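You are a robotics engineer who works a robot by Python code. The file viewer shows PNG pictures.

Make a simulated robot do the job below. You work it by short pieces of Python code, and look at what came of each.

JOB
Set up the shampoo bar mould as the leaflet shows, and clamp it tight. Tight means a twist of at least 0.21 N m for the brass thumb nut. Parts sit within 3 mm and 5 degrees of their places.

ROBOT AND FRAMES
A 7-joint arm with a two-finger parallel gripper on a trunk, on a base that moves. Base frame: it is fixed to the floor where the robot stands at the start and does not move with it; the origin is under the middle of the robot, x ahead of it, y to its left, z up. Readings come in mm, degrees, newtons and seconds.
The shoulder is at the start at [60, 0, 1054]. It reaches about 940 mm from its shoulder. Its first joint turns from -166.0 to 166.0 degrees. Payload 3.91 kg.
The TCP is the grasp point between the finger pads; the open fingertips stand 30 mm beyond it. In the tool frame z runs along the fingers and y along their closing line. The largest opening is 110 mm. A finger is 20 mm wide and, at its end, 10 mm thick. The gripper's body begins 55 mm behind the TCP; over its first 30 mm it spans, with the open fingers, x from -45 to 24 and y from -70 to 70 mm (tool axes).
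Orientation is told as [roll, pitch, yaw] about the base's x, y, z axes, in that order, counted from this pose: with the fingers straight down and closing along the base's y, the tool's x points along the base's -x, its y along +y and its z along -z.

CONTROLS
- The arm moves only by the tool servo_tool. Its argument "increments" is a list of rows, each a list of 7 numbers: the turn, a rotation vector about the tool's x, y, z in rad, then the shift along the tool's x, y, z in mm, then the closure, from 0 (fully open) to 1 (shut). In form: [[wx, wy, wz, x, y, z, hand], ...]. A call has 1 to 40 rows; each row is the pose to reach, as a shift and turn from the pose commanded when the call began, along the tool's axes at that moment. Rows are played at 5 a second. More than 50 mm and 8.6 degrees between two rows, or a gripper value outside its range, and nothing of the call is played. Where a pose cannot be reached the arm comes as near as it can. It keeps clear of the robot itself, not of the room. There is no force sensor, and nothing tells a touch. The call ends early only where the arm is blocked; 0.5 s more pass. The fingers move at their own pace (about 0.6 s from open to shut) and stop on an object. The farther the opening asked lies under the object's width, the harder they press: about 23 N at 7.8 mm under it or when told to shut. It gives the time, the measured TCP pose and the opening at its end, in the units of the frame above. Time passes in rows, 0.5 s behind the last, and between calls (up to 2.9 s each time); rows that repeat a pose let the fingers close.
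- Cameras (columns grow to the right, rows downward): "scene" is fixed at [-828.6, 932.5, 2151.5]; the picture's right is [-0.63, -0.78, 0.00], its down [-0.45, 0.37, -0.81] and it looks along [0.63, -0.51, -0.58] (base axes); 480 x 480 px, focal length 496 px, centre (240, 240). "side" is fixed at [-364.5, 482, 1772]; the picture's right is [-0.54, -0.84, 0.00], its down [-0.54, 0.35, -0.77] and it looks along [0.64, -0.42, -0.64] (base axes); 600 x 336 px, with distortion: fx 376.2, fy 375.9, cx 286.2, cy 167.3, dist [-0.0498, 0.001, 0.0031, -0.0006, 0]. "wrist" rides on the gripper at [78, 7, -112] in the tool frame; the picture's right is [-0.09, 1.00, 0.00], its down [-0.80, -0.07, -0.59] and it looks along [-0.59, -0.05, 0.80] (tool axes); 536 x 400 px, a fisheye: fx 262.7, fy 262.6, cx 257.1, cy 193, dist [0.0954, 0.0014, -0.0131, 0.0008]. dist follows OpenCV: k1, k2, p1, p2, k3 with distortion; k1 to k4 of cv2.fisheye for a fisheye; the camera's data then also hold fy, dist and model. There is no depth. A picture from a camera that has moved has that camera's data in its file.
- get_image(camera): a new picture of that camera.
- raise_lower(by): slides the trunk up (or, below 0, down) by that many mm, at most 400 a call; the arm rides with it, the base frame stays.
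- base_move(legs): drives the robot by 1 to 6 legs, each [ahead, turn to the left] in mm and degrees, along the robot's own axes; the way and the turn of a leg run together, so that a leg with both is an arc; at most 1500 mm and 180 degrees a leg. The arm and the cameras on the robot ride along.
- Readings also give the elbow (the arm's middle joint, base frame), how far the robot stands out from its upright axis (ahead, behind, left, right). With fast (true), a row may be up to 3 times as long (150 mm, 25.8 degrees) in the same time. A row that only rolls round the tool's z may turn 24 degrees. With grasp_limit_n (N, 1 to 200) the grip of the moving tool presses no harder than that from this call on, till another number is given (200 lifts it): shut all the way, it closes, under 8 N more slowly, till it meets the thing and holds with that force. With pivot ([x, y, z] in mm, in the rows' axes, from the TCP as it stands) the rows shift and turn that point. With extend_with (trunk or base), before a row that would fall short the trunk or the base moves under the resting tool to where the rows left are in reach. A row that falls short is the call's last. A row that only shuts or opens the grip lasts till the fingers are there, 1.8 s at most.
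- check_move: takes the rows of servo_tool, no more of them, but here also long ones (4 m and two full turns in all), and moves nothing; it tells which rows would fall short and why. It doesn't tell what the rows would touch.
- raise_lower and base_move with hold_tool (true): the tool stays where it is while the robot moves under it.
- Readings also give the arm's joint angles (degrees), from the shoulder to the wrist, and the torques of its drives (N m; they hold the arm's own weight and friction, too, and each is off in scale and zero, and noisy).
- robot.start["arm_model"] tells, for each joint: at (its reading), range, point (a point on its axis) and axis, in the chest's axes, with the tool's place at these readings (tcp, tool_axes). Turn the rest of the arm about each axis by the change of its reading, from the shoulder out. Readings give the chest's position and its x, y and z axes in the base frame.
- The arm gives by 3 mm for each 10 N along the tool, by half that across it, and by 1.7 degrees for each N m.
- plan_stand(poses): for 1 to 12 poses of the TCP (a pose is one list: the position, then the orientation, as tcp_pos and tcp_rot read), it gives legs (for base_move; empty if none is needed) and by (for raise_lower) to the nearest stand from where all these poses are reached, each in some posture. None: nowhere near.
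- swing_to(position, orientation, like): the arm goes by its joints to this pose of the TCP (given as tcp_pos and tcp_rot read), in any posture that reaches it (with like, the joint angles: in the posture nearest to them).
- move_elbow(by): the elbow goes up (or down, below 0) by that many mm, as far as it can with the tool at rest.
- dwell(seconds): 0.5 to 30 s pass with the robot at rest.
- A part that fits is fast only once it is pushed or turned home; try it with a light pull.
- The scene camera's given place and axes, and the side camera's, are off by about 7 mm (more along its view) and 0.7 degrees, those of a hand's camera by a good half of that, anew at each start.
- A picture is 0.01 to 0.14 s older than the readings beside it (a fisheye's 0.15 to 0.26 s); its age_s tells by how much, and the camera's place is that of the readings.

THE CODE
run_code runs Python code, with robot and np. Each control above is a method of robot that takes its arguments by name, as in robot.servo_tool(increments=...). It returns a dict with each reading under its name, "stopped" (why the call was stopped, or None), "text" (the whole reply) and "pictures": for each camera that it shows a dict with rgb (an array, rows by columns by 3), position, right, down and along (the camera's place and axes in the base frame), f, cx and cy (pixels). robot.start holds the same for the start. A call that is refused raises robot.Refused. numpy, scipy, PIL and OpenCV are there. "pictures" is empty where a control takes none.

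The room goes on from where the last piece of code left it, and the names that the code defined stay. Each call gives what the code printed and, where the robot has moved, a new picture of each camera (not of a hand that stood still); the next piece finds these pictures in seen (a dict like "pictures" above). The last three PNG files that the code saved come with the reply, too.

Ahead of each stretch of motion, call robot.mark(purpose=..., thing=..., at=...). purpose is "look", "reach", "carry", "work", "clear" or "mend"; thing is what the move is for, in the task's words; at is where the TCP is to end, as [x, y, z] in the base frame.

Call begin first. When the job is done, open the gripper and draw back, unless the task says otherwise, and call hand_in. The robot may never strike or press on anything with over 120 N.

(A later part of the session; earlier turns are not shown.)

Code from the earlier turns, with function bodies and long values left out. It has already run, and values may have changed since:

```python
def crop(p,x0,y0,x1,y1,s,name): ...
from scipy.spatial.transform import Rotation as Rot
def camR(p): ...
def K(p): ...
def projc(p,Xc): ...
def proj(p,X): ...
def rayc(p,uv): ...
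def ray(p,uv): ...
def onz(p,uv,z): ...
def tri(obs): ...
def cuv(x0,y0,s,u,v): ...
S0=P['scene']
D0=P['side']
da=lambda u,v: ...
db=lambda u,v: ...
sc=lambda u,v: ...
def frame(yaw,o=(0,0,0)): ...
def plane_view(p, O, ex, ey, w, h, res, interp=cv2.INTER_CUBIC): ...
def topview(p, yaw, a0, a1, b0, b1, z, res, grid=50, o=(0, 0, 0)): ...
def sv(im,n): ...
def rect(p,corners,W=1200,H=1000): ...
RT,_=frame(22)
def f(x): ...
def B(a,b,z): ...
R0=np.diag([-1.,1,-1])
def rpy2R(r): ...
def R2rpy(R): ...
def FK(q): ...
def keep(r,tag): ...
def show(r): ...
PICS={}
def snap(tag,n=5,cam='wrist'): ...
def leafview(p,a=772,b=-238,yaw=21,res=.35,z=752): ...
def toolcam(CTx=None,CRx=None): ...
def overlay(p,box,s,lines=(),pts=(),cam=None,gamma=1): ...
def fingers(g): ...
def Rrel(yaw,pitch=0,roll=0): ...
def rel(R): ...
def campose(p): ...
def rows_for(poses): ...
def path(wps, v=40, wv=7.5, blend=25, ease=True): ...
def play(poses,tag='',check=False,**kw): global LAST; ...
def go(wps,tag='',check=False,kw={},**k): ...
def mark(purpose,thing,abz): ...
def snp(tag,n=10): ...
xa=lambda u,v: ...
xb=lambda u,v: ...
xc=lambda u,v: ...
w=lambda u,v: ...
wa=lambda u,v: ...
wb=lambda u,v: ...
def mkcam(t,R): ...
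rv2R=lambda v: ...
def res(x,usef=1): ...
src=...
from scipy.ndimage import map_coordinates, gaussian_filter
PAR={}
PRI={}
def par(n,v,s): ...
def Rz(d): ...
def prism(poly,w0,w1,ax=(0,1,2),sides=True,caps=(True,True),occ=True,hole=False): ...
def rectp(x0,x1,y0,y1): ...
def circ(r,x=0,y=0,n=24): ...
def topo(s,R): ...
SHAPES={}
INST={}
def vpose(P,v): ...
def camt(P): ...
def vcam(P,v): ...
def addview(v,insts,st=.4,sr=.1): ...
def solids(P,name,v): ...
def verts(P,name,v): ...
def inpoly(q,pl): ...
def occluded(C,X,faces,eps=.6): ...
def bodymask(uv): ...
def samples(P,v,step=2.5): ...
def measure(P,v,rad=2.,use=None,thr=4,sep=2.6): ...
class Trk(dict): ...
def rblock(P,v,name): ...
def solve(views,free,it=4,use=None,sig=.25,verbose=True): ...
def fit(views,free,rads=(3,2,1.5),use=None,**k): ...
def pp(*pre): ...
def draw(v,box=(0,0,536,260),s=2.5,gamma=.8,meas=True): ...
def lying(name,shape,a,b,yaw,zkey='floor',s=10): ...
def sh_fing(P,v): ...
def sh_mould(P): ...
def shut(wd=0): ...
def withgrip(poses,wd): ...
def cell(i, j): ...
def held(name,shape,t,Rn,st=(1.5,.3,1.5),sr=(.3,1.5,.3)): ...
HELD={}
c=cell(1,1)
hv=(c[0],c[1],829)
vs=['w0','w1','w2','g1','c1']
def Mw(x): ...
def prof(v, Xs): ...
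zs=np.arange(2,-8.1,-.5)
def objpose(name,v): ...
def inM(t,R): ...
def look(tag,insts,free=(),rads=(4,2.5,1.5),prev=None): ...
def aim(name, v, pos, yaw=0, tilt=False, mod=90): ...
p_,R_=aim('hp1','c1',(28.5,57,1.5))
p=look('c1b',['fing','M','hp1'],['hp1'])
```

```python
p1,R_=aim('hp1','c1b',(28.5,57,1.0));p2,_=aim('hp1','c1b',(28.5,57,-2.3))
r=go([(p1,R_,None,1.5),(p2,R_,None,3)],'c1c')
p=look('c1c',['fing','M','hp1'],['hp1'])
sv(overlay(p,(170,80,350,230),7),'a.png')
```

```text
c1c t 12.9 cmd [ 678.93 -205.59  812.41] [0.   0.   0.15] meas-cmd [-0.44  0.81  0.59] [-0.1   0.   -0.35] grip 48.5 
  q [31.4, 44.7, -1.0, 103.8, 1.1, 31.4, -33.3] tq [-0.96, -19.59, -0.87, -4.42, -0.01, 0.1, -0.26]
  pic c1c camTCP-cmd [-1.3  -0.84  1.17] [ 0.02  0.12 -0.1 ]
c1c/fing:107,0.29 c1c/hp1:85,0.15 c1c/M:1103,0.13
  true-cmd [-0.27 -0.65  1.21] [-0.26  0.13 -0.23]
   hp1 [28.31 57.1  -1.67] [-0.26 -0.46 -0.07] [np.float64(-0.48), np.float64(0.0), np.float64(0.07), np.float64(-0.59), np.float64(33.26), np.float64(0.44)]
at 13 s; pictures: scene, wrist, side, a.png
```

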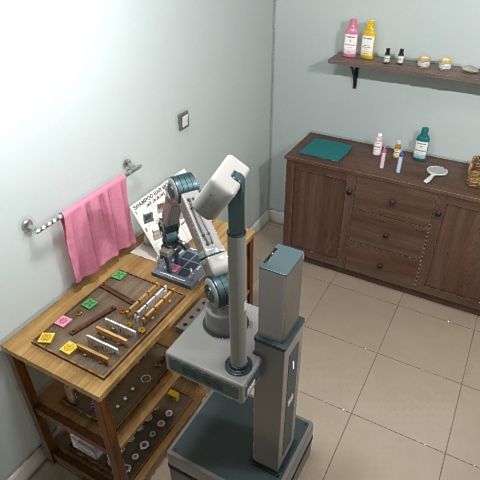

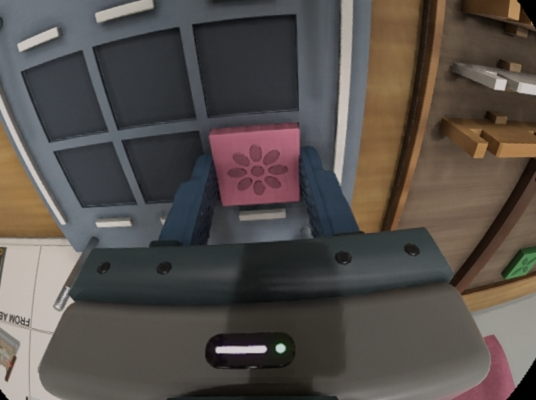

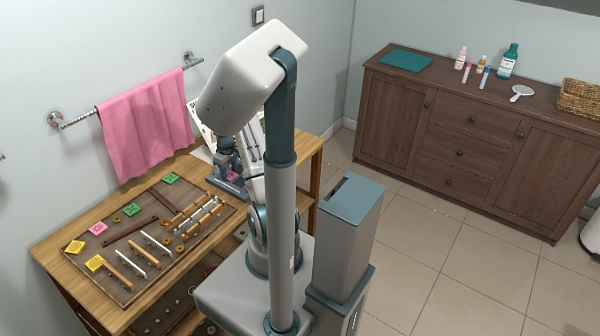

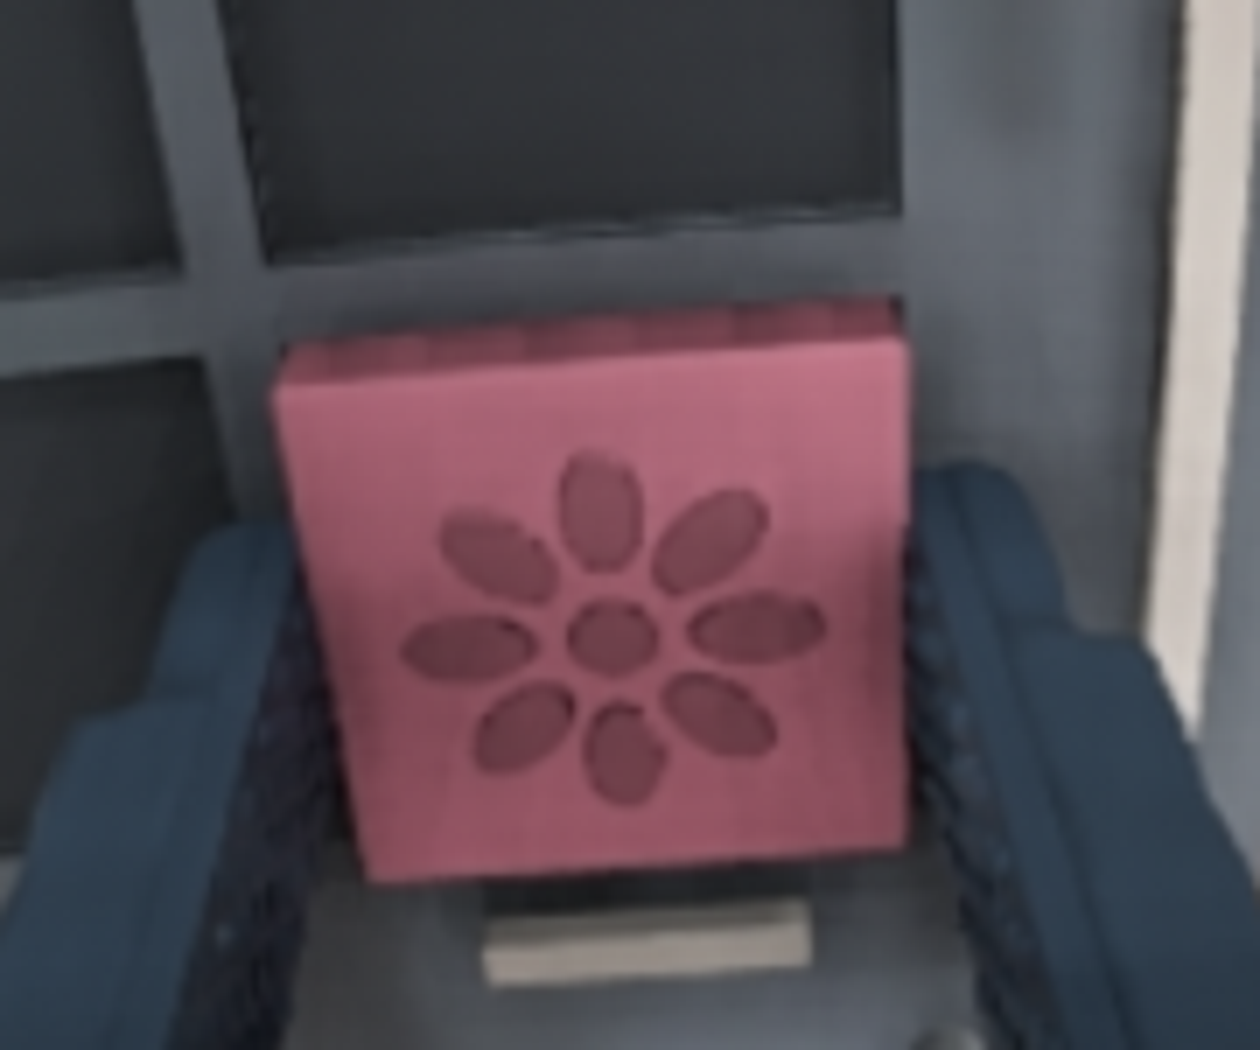

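```python
def tv(v,a0,a1,b0,b1,z,res,grid=20,gamma=.75):
    cam=vcam(PAR,v);cam['rgb']=(255*(PICS[v]['im']/255)**gamma).clip(0,255).astype(np.uint8)
    return topview(cam,0,a0,a1,b0,b1,z,res,grid)
sv(tv('w1',530,930,-110,420,777,.4),'a.png');sv(tv('w2',680,930,-110,420,777,.4),'b.png');sv(tv('w1',530,760,-110,420,807,.4),'c.png')
```

```text
at 13 s; pictures: a.png, b.png, c.png
```

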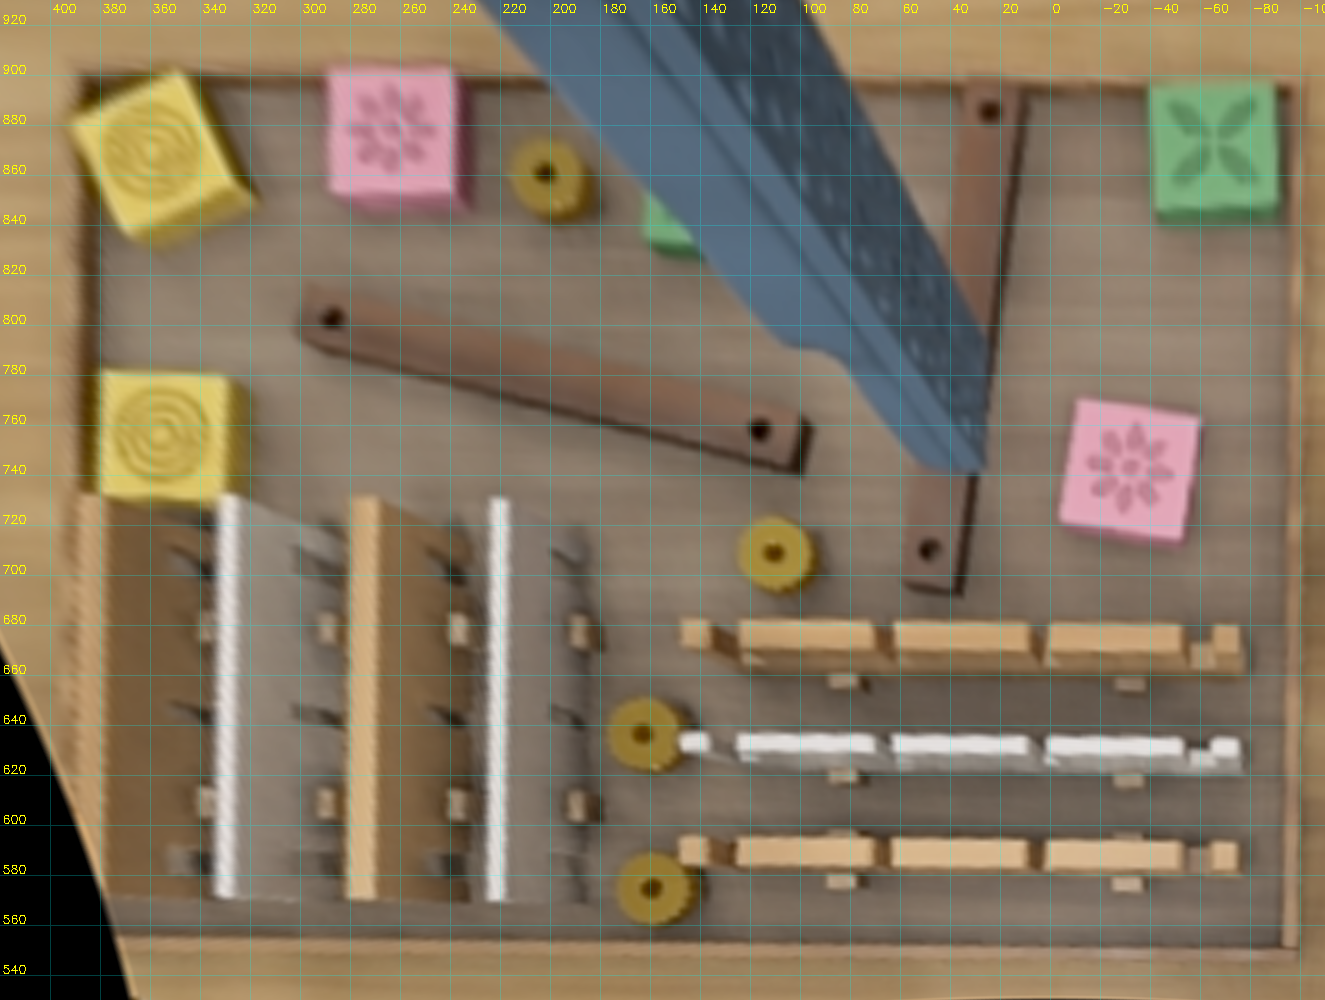

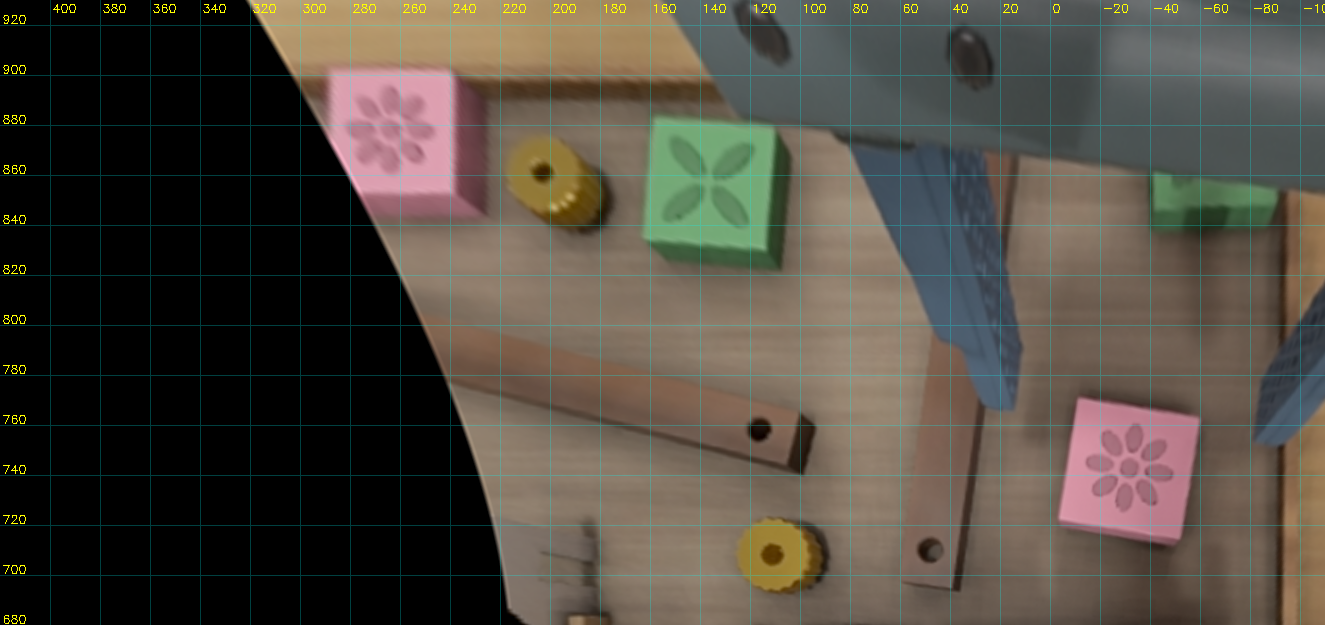

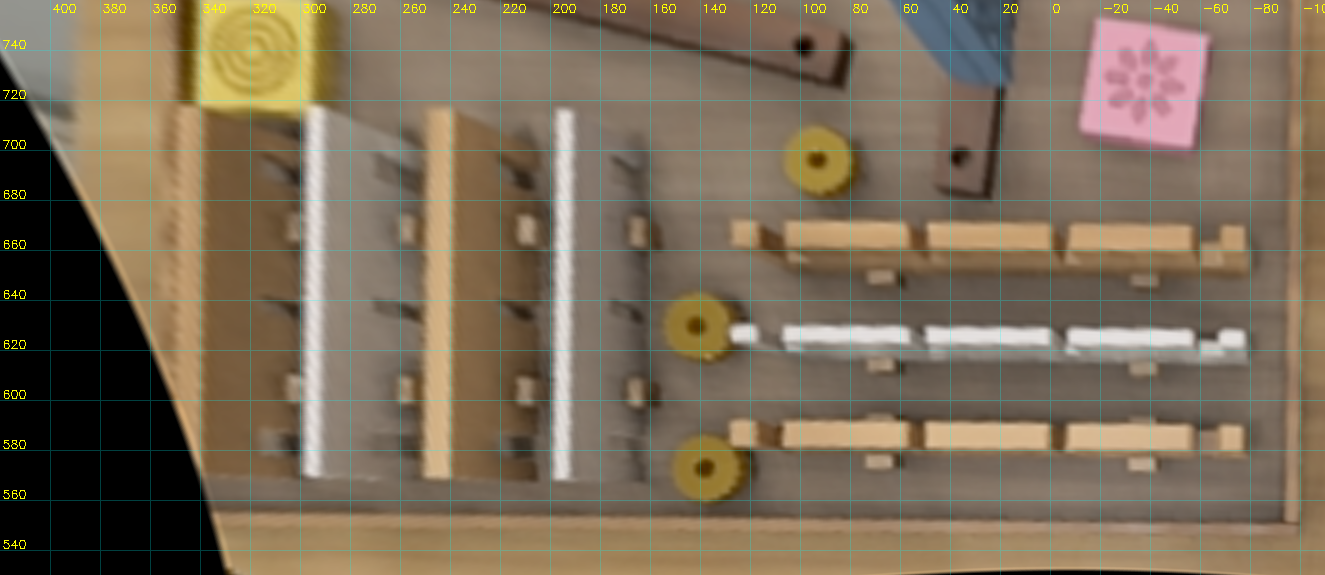

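```python
for n,a,b,y in[('green1',872,-65,1),('green2',857.5,137,-4.5),('pink2',878,264,0),('yel1',868,359,25),('yel2',756,355,-3)]: lying(n,'tile',a,b,y)
for k,v_,s_ in[('b.L',208,3),('b.W',22,2),('b.h',10,2),('b.hs',88,1),('b.hr',4.7,1),('n.r',14.5,1),('n.h',12,3),('n.hr',4,1),
 ('w.H',40,4),('w.L',206,3),('w.tw',10,1),('w.td',6,1),('w.si',7,1),('w.so',11,1),('w.po',87.5,1),('w.sd',20,3),('s.L',146,3),('s.po',59,1),('s.sd',20,3),
 ('T.A',352,5),('T.B',490,5),('T.w',5,2),('T.h',4,3)]: par(k,v_,s_)
SHAPES['bar']=lambda P:[prism(rectp(-P['b.L']/2,P['b.L']/2,-P['b.W']/2,P['b.W']/2),0,P['b.h'])]+[prism(circ(P['b.hr'],s*P['b.hs']),0,P['b.h'],sides=False,caps=(False,True),occ=False,hole=True) for s in(1,-1)]
SHAPES['nut']=lambda P:[prism(circ(P['n.r'],n=32),0,P['n.h'],sides='sil'),prism(circ(P['n.hr']),0,P['n.h'],sides=False,caps=(False,True),occ=False,hole=True)]
def longw(P,t):
    L=P['w.L']/2;H=P['w.H'];pl=[(-L,0),(L,0),(L,H)]
    for c,w in[(P['w.po'],P['w.so']),(28.5,P['w.si']),(-28.5,P['w.si']),(-P['w.po'],P['w.so'])]: pl+=[(c+w/2,H),(c+w/2,H-P['w.sd']),(c-w/2,H-P['w.sd']),(c-w/2,H)]
    s=prism(pl+[(-L,H)],-t/2,t/2,ax=(1,2,0));s['n']=len(pl)+1;return [s]
def shortw(P,t):
    L=P['s.L']/2;H=P['w.H'];pl=[(-L,0)]
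    for c,w in[(-P['s.po'],P['w.so']),(0,P['w.si']),(P['s.po'],P['w.so'])]: pl+=[(c-w/2,0),(c-w/2,P['s.sd']),(c+w/2,P['s.sd']),(c+w/2,0)]
    return [prism(pl+[(L,0),(L,H),(-L,H)],-t/2,t/2,ax=(0,2,1))]
SHAPES.update(LW=lambda P:longw(P,P['w.tw']),LD=lambda P:longw(P,P['w.td']),SW=lambda P:shortw(P,P['w.tw']),SD=lambda P:shortw(P,P['w.td']))
exec(src[src.index('def samples'):src.index('def measure')].replace(">=20",">=24").replace("<20","<24"))
def sh_tray(P):
    A,Bq,w,h=P['T.A']/2,P['T.B']/2,P['T.w'],P['T.h']
    return [prism(rectp(-A,A,-Bq,Bq),-6,h,occ=False),prism(rectp(-A+w,A-w,-Bq+w,Bq-w),0,h,sides=False,caps=(True,True),occ=False,hole=True)]
SHAPES['tray']=sh_tray
lying('bar1','bar',797.5,36,-8);lying('bar2','bar',780.5,201,75.3)
for n,a,b in[('nut1',708.5,110),('nut2',860,201),('nut3',636,162),('nut4',574.5,158.5)]: lying(n,'nut',a,b,0);PRI[n+'.yaw']=(0,.01)
lying('LW1','LW',666,25,-.4);lying('LD1','LD',626,25,-.4);lying('LW2','LW',586,25,-.4)
lying('SD1','SD',643,195,-.4);lying('SW1','SW',643,245,-.4);lying('SD2','SD',643,295,-.4);lying('SW2','SW',643,345,-.4)
lying('T','tray',728,150,-.45)
TRAY=['green1','green2','pink2','yel1','yel2','bar1','bar2','nut1','nut2','nut3','nut4','LW1','LD1','LW2','SD1','SW1','SD2','SW2','T']
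vs=['w0','w1','w2','g1','c1']
for v in vs: PICS[v]['insts']+=TRAY
import time;t0=time.time()
fit(vs,lambda k:k.startswith(tuple(n+'.' for n in TRAY+['b','n','w','s'])),rads=(3,2.5,2,1.5));print(time.time()-t0)
pp(*[n+'.' for n in TRAY+['b','n','w','s']])
sv(draw('w1',(250,0,536,240),4.5,meas=False),'a.png');sv(draw('w2',(130,0,536,250),3.3,meas=False),'b.png');sv(draw('c1',(360,0,536,290),3.6,meas=False),'c.png')
```

```text
w0/nut1:22,0.23 w0/green2:24,0.16 w0/LD1:14,0.30 w0/LW2:113,0.14 w0/LW1:63,0.16 w0/T:165,0.51 w0/fing:146,0.10 w0/nut2:8,0.35 w0/green1:8,0.10 w0/bar1:84,0.07 w0/M:178,0.11 w0/nut4:8,0.17 w0/bar2:28,0.08 w0/nut3:5,0.16 w0/pink1:34,0.09 w1/nut1:60,0.29 w1/LD1:140,0.16 w1/pink2:40,0.14 w1/SW2:54,0.08 w1/T:317,0.18 w1/fing:146,0.10 w1/green1:43,0.19 w1/nut4:57,0.21 w1/pink1:23,0.06 w1/yel2:30,0.12 w1/LW2:73,0.13 w1/bar1:92,0.24 w1/SW1:120,0.11 w1/M:711,0.12 w1/bar2:89,0.34 w1/yel1:29,0.15 w1/LW1:164,0.18 w1/SD2:54,0.12 w1/nut2:54,0.20 w1/SD1:125,0.20 w1/nut3:60,0.19 w2/nut1:65,0.31 w2/green2:79,0.14 w2/SD1:11,0.16 w2/pink2:57,0.13 w2/LW1:213,0.12 w2/T:184,0.18 w2/fing:134,0.14 w2/nut2:69,0.30 w2/green1:12,0.41 w2/bar1:125,0.19 w2/M:516,0.12 w2/bar2:142,0.21 w2/pink1:125,0.11 g1/nut1:71,0.56 g1/green2:68,0.39 g1/pink2:4,0.68 g1/LW1:290,0.12 g1/T:151,0.35 g1/fing:110,0.21 g1/nut2:68,0.67 g1/bar1:176,0.26 g1/hp1:118,0.13 g1/M:396,0.10 g1/bar2:110,0.23 c1/green2:42,0.26 c1/LD1:101,0.25 c1/LW2:11,0.32 c1/LW1:141,0.26 c1/T:118,0.23 c1/fing:105,0.24 c1/bar1:156,0.32 c1/hp1:96,0.15 c1/M:1064,0.12 c1/bar2:1,0.36
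18.25516438484192
green1.a=872.24(0.18)  green1.b=-65.56(0.18)  green1.yaw=2.61(0.55)
green2.a=857.22(0.07)  green2.b=136.60(0.07)  green2.yaw=-5.24(0.18)
pink2.a=877.78(0.13)  pink2.b=263.26(0.13)  pink2.yaw=0.23(0.31)
yel1.a=869.31(0.34)  yel1.b=359.25(0.28)  yel1.yaw=24.98(0.96)
yel2.a=756.11(0.35)  yel2.b=354.77(0.27)  yel2.yaw=-2.04(0.91)
bar1.a=797.09(0.13)  bar1.b=35.87(0.07)  bar1.yaw=-7.85(0.05)
bar2.a=780.20(0.10)  bar2.b=201.09(0.14)  bar2.yaw=75.35(0.07)
nut1.a=707.76(0.06)  nut1.b=109.04(0.11)  nut1.yaw=-0.00(0.01)
nut2.a=858.61(0.16)  nut2.b=199.43(0.16)  nut2.yaw=-0.00(0.01)
nut3.a=636.12(0.18)  nut3.b=160.70(0.21)  nut3.yaw=0.00(0.01)
nut4.a=574.67(0.17)  nut4.b=156.76(0.18)  nut4.yaw=0.00(0.01)
LW1.a=666.16(0.02)  LW1.b=25.15(0.03)  LW1.yaw=-0.59(0.01)
LD1.a=626.17(0.05)  LD1.b=25.54(0.11)  LD1.yaw=-0.57(0.04)
LW2.a=586.07(0.06)  LW2.b=25.74(0.09)  LW2.yaw=-0.62(0.04)
SD1.a=642.57(0.13)  SD1.b=195.57(0.12)  SD1.yaw=-0.70(0.12)
SW1.a=643.40(0.18)  SW1.b=245.67(0.13)  SW1.yaw=-0.54(0.16)
SD2.a=643.21(0.13)  SD2.b=294.52(0.19)  SD2.yaw=-0.63(0.20)
SW2.a=643.80(0.29)  SW2.b=345.63(0.33)  SW2.yaw=-0.51(0.47)
T.A=348.91(0.21)  T.B=486.65(0.47)  T.w=7.21(0.11)  T.h=6.91(0.08)  T.a=727.31(0.11)  T.b=148.43(0.22)  T.yaw=-0.58(0.03)
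b.L=203.79(0.25)  b.W=21.86(0.07)  b.h=11.23(0.08)  b.hs=88.18(0.12)  b.hr=4.75(0.05)
n.r=13.89(0.05)  n.h=13.41(0.13)  n.hr=4.13(0.06)
w.H=39.04(0.05)  w.L=205.31(0.11)  w.tw=10.08(0.03)  w.td=6.00(0.06)  w.si=6.82(0.06)  w.so=10.90(0.08)  w.po=87.36(0.05)  w.sd=19.92(0.13)
s.L=148.09(0.23)  s.po=59.00(0.13)  s.sd=20.39(0.29)
at 13 s; pictures: a.png, b.png, c.png
```

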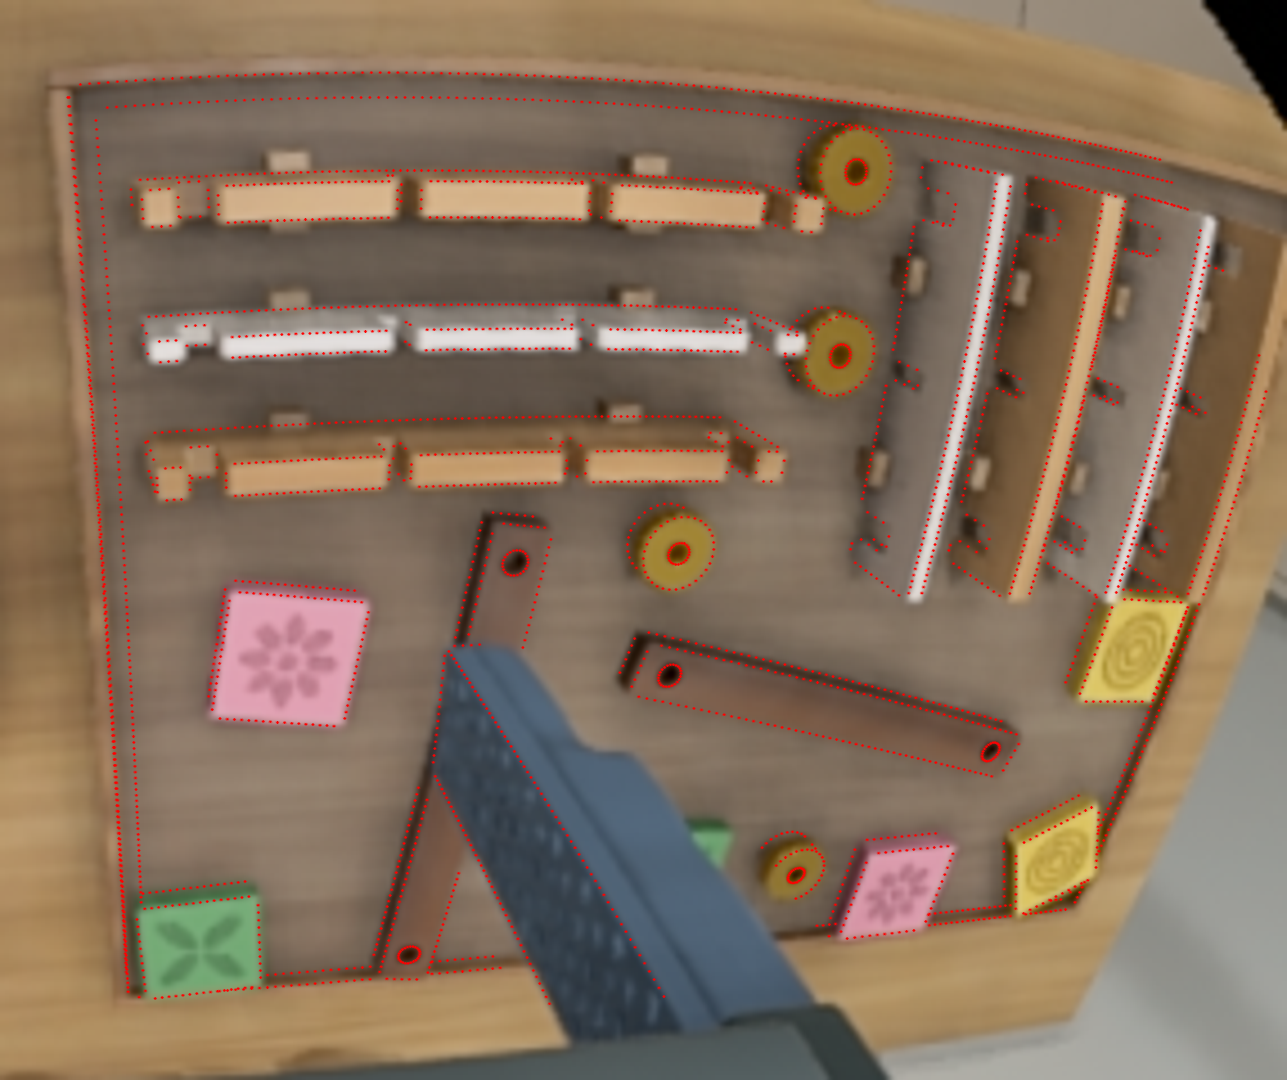

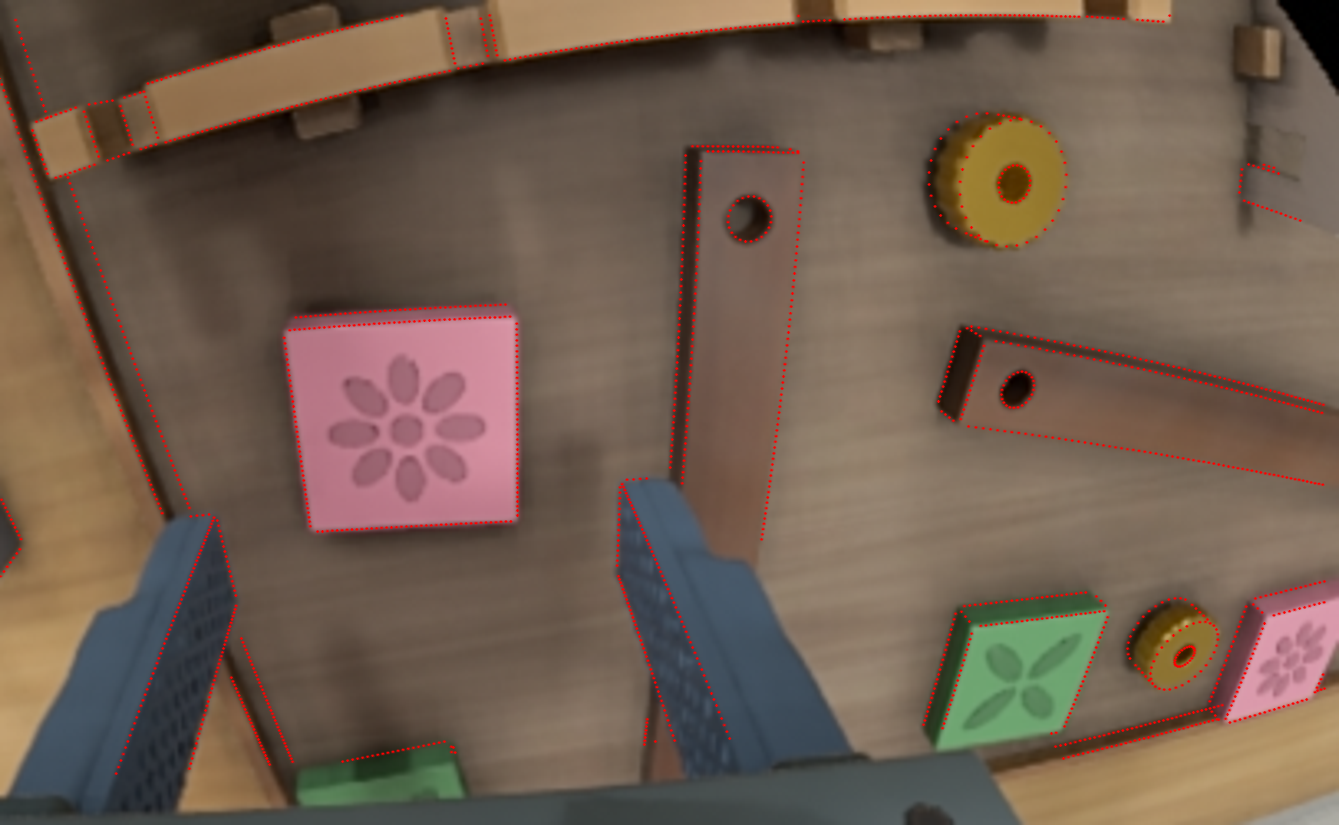

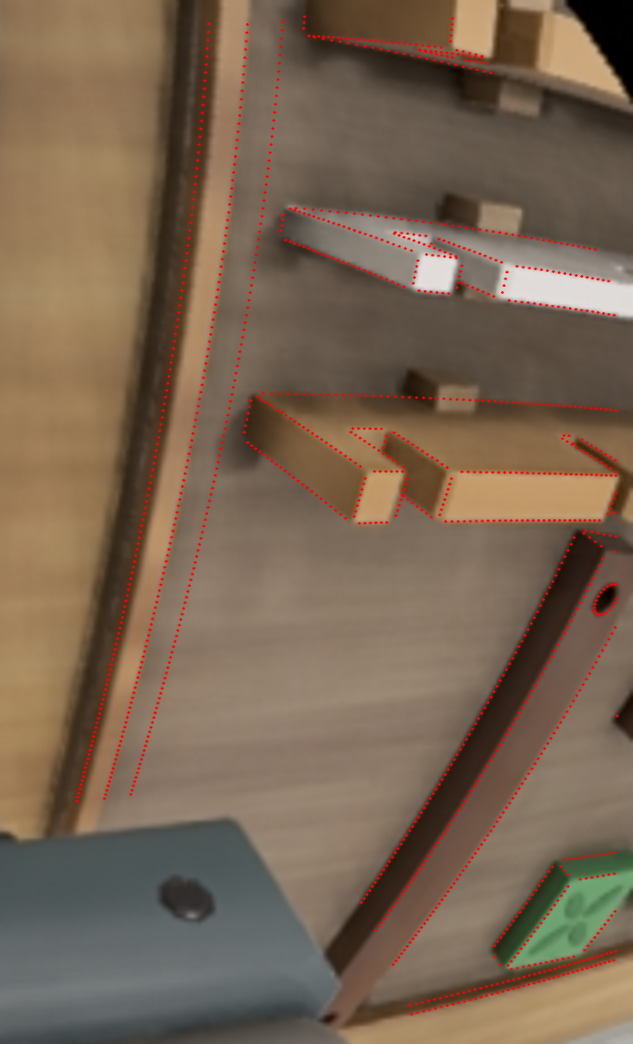

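```python
par('T.A',362,5);par('T.B',499,5);par('T.w',5.5,2);par('T.h',5,3);par('T.a',728,5);par('T.b',148,5)
fit(vs,lambda k:k.startswith('T.'),rads=(2,1.5,1.5),use=['T']);pp('T.')
fit(vs,lambda k:True,rads=(1.5,),)
pp('cx','cy','cz','cr','f','m.','M','t.','hp1',*[n+'.' for n in TRAY+['b','n','w','s']])
sv(draw('w1',(250,0,536,240),4.5,meas=False),'a.png');sv(draw('w2',(100,0,536,250),3,meas=False),'b.png');sv(draw('c1',(360,0,536,290),3.6,meas=False),'c.png')
```

```text
w0/T:124,0.37 w1/T:361,0.25 w2/T:173,0.17 g1/T:140,0.15 c1/T:220,0.16
T.A=360.45(0.21)  T.B=491.27(0.47)  T.w=5.65(0.07)  T.h=6.87(0.07)  T.a=727.51(0.11)  T.b=145.01(0.23)  T.yaw=-0.63(0.03)
w0/nut1:22,0.23 w0/green2:28,0.17 w0/LD1:14,0.36 w0/LW2:113,0.10 w0/LW1:63,0.15 w0/T:124,0.26 w0/fing:146,0.11 w0/nut2:8,0.29 w0/green1:8,0.09 w0/bar1:85,0.07 w0/M:178,0.12 w0/nut4:9,0.10 w0/bar2:28,0.09 w0/nut3:5,0.20 w0/pink1:34,0.07 w1/nut1:60,0.25 w1/LD1:140,0.18 w1/pink2:34,0.14 w1/SW2:54,0.07 w1/T:361,0.23 w1/fing:146,0.10 w1/green1:38,0.17 w1/nut4:61,0.22 w1/pink1:23,0.15 w1/yel2:30,0.12 w1/LW2:73,0.12 w1/bar1:90,0.20 w1/SW1:120,0.09 w1/M:711,0.12 w1/bar2:89,0.29 w1/yel1:26,0.19 w1/LW1:164,0.17 w1/SD2:54,0.12 w1/nut2:54,0.18 w1/SD1:125,0.15 w1/nut3:60,0.20 w2/nut1:65,0.25 w2/green2:79,0.09 w2/SD1:11,0.19 w2/pink2:47,0.07 w2/LW1:212,0.11 w2/T:173,0.10 w2/fing:134,0.14 w2/nut2:69,0.30 w2/green1:13,0.60 w2/bar1:125,0.20 w2/M:516,0.11 w2/bar2:142,0.13 w2/pink1:125,0.10 g1/nut1:71,0.35 g1/green2:68,0.11 g1/pink2:3,0.04 g1/LW1:290,0.12 g1/T:140,0.12 g1/fing:110,0.21 g1/nut2:68,0.38 g1/bar1:176,0.14 g1/hp1:118,0.13 g1/M:396,0.12 g1/bar2:110,0.11 c1/green2:49,0.11 c1/LD1:101,0.25 c1/LW2:11,0.43 c1/LW1:141,0.21 c1/T:220,0.15 c1/fing:105,0.23 c1/bar1:156,0.05 c1/hp1:96,0.16 c1/M:1064,0.12 c1/bar2:1,0.00
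cx=1.88(0.13)
cy=-0.96(0.10)
cz=3.25(0.34)
crx=-0.27(0.03)  cry=0.17(0.04)  crz=0.06(0.04)
f.x=9.71(0.04)  f.z=29.93(0.29)  f.g=0.73(0.05)  floor=765.98(0.43)
m.z=781.85(0.42)  m.A=210.39(0.20)  m.B=240.75(0.21)  m.t=21.66(0.13)  m.ps=50.64(0.05)  m.pa=57.11(0.06)  m.pb=57.16(0.06)  m.ra=88.26(0.08)  m.rb=88.00(0.10)  m.rh=66.89(2.99)  m.rr=3.80(0.04)  m.fh=4.70(0.05)  m.fw=5.54(0.04)  m.fa=67.45(0.06)  m.fl=31.89(0.11)  m.fb=106.41(0.10)  m.fL=132.19(0.22)
M.a=650.42(0.25)  M.b=-263.33(0.22)  M.yaw=-0.43(0.05)
t.s=49.75(0.08)  t.h=10.25(0.07)
hp1.t0=-1.10(0.19)  hp1.r0=0.05(0.21)  hp1.t1=-0.08(0.05)  hp1.r1=-0.73(0.20)  hp1.t2=34.39(0.42)  hp1.r2=0.44(0.10)
green1.a=873.06(0.41)  green1.b=-65.25(0.32)  green1.yaw=2.51(0.58)
green2.a=857.96(0.40)  green2.b=137.49(0.33)  green2.yaw=-5.00(0.17)
pink2.a=879.14(0.50)  pink2.b=264.95(0.46)  pink2.yaw=-0.11(0.34)
yel1.a=870.03(0.65)  yel1.b=361.20(0.61)  yel1.yaw=25.00(0.95)
yel2.a=756.50(0.59)  yel2.b=356.74(0.56)  yel2.yaw=-1.99(0.91)
bar1.a=797.60(0.34)  bar1.b=36.24(0.25)  bar1.yaw=-7.78(0.07)
bar2.a=780.54(0.39)  bar2.b=201.91(0.36)  bar2.yaw=75.36(0.08)
nut1.a=708.01(0.31)  nut1.b=109.83(0.28)  nut1.yaw=-0.00(0.01)
nut2.a=859.61(0.45)  nut2.b=200.71(0.40)  nut2.yaw=-0.00(0.01)
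nut3.a=636.23(0.37)  nut3.b=161.85(0.37)  nut3.yaw=0.00(0.01)
nut4.a=574.44(0.36)  nut4.b=157.94(0.36)  nut4.yaw=-0.00(0.01)
LW1.a=666.24(0.25)  LW1.b=25.29(0.21)  LW1.yaw=-0.57(0.05)
LD1.a=626.18(0.25)  LD1.b=25.84(0.24)  LD1.yaw=-0.57(0.06)
LW2.a=585.98(0.25)  LW2.b=26.10(0.24)  LW2.yaw=-0.61(0.06)
SD1.a=642.57(0.36)  SD1.b=196.63(0.34)  SD1.yaw=-0.60(0.14)
SW1.a=643.41(0.41)  SW1.b=246.93(0.38)  SW1.yaw=-0.53(0.17)
SD2.a=643.24(0.43)  SD2.b=296.17(0.46)  SD2.yaw=-0.62(0.21)
SW2.a=643.76(0.53)  SW2.b=347.15(0.57)  SW2.yaw=-0.46(0.48)
T.A=360.92(0.37)  T.B=492.67(0.65)  T.w=5.65(0.07)  T.h=7.48(0.12)  T.a=727.50(0.36)  T.b=145.72(0.40)  T.yaw=-0.61(0.05)
b.L=204.51(0.32)  b.W=21.89(0.07)  b.h=11.44(0.08)  b.hs=88.52(0.15)  b.hr=4.72(0.05)
n.r=14.02(0.05)  n.h=13.26(0.12)  n.hr=4.16(0.06)
w.H=39.52(0.10)  w.L=205.60(0.18)  w.tw=10.10(0.03)  w.td=5.98(0.06)  w.si=6.81(0.06)  w.so=10.94(0.08)  w.po=87.52(0.07)  w.sd=19.83(0.13)
s.L=148.60(0.26)  s.po=59.21(0.14)  s.sd=20.62(0.29)
at 13 s; pictures: a.png, b.png, c.png
```

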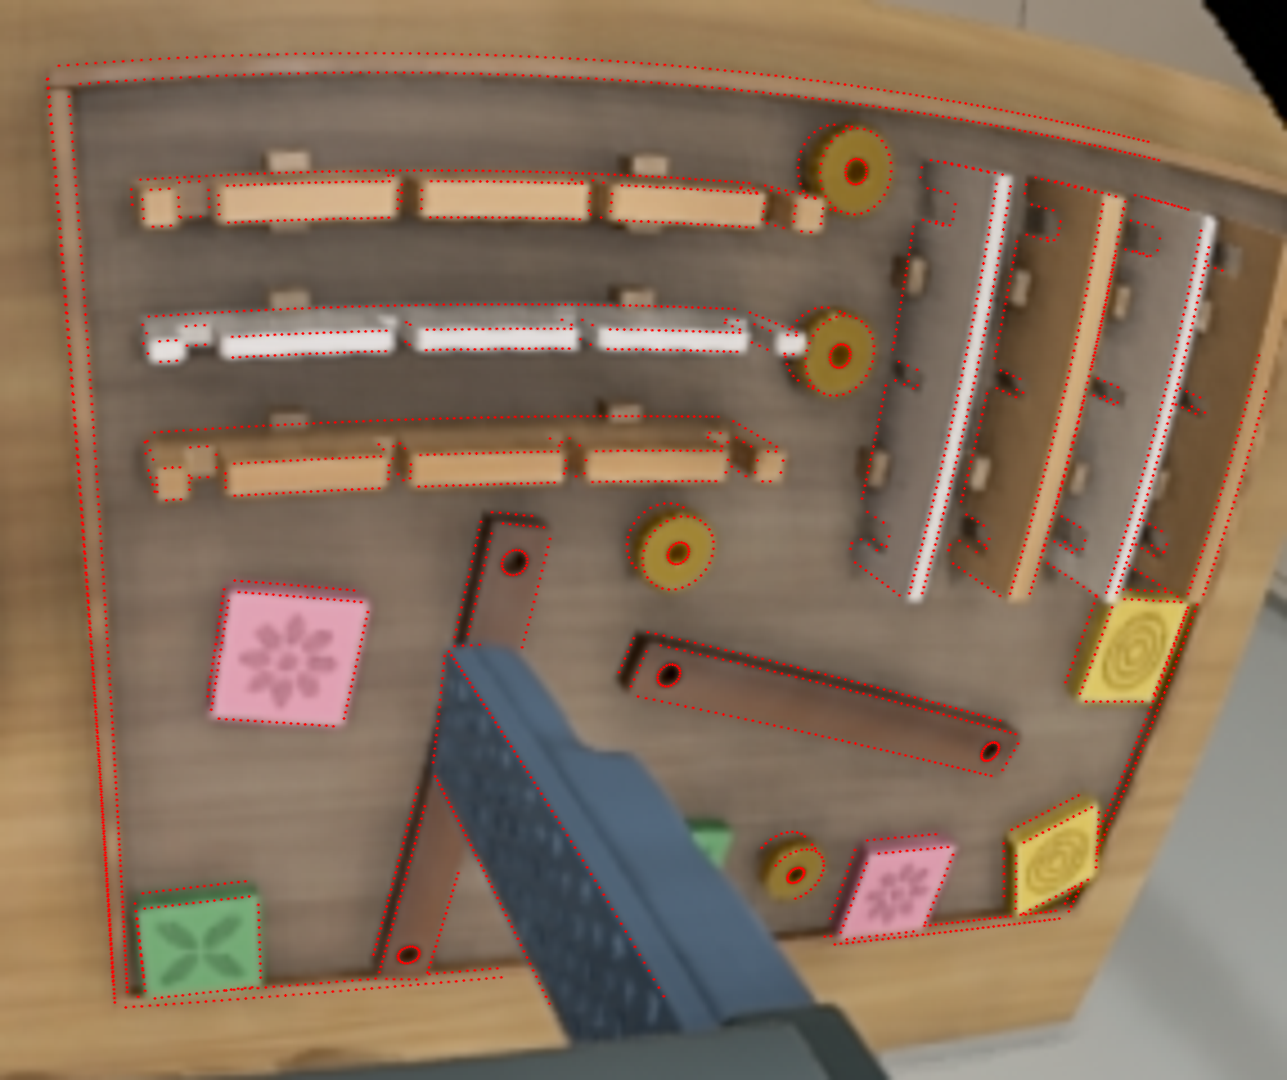

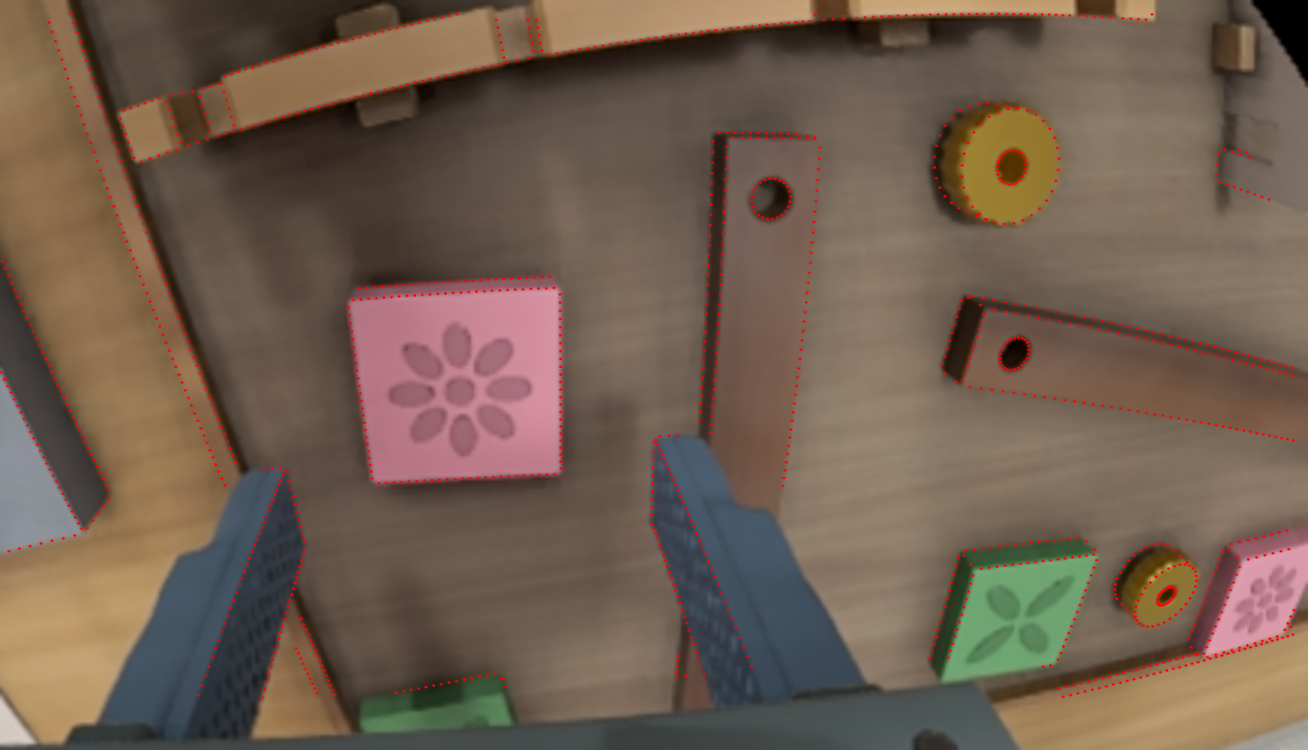

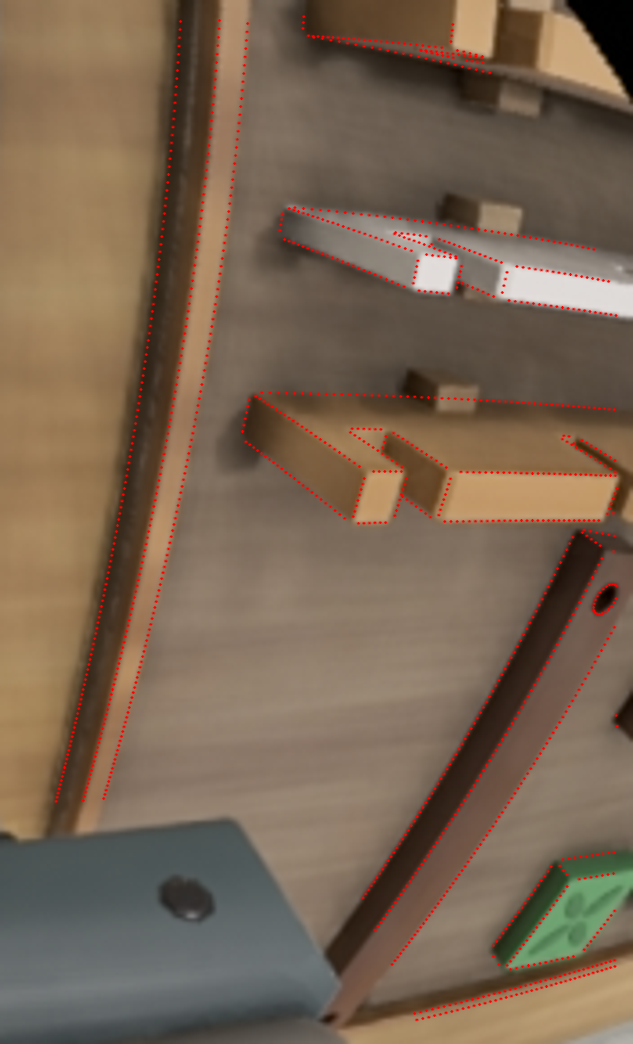

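```python
crop(D0,30,40,220,200,6,'a.png');crop(S0,10,150,160,295,6,'b.png')
sv(np.hstack([overlay(PICS['w0'],(420,230,536,400),4),overlay(PICS['c1'],(420,230,536,400),4),overlay(PICS['c1c'],(420,230,536,400),4)]),'c.png')
```

```text
at 13 s; pictures: a.png, b.png, c.png
```

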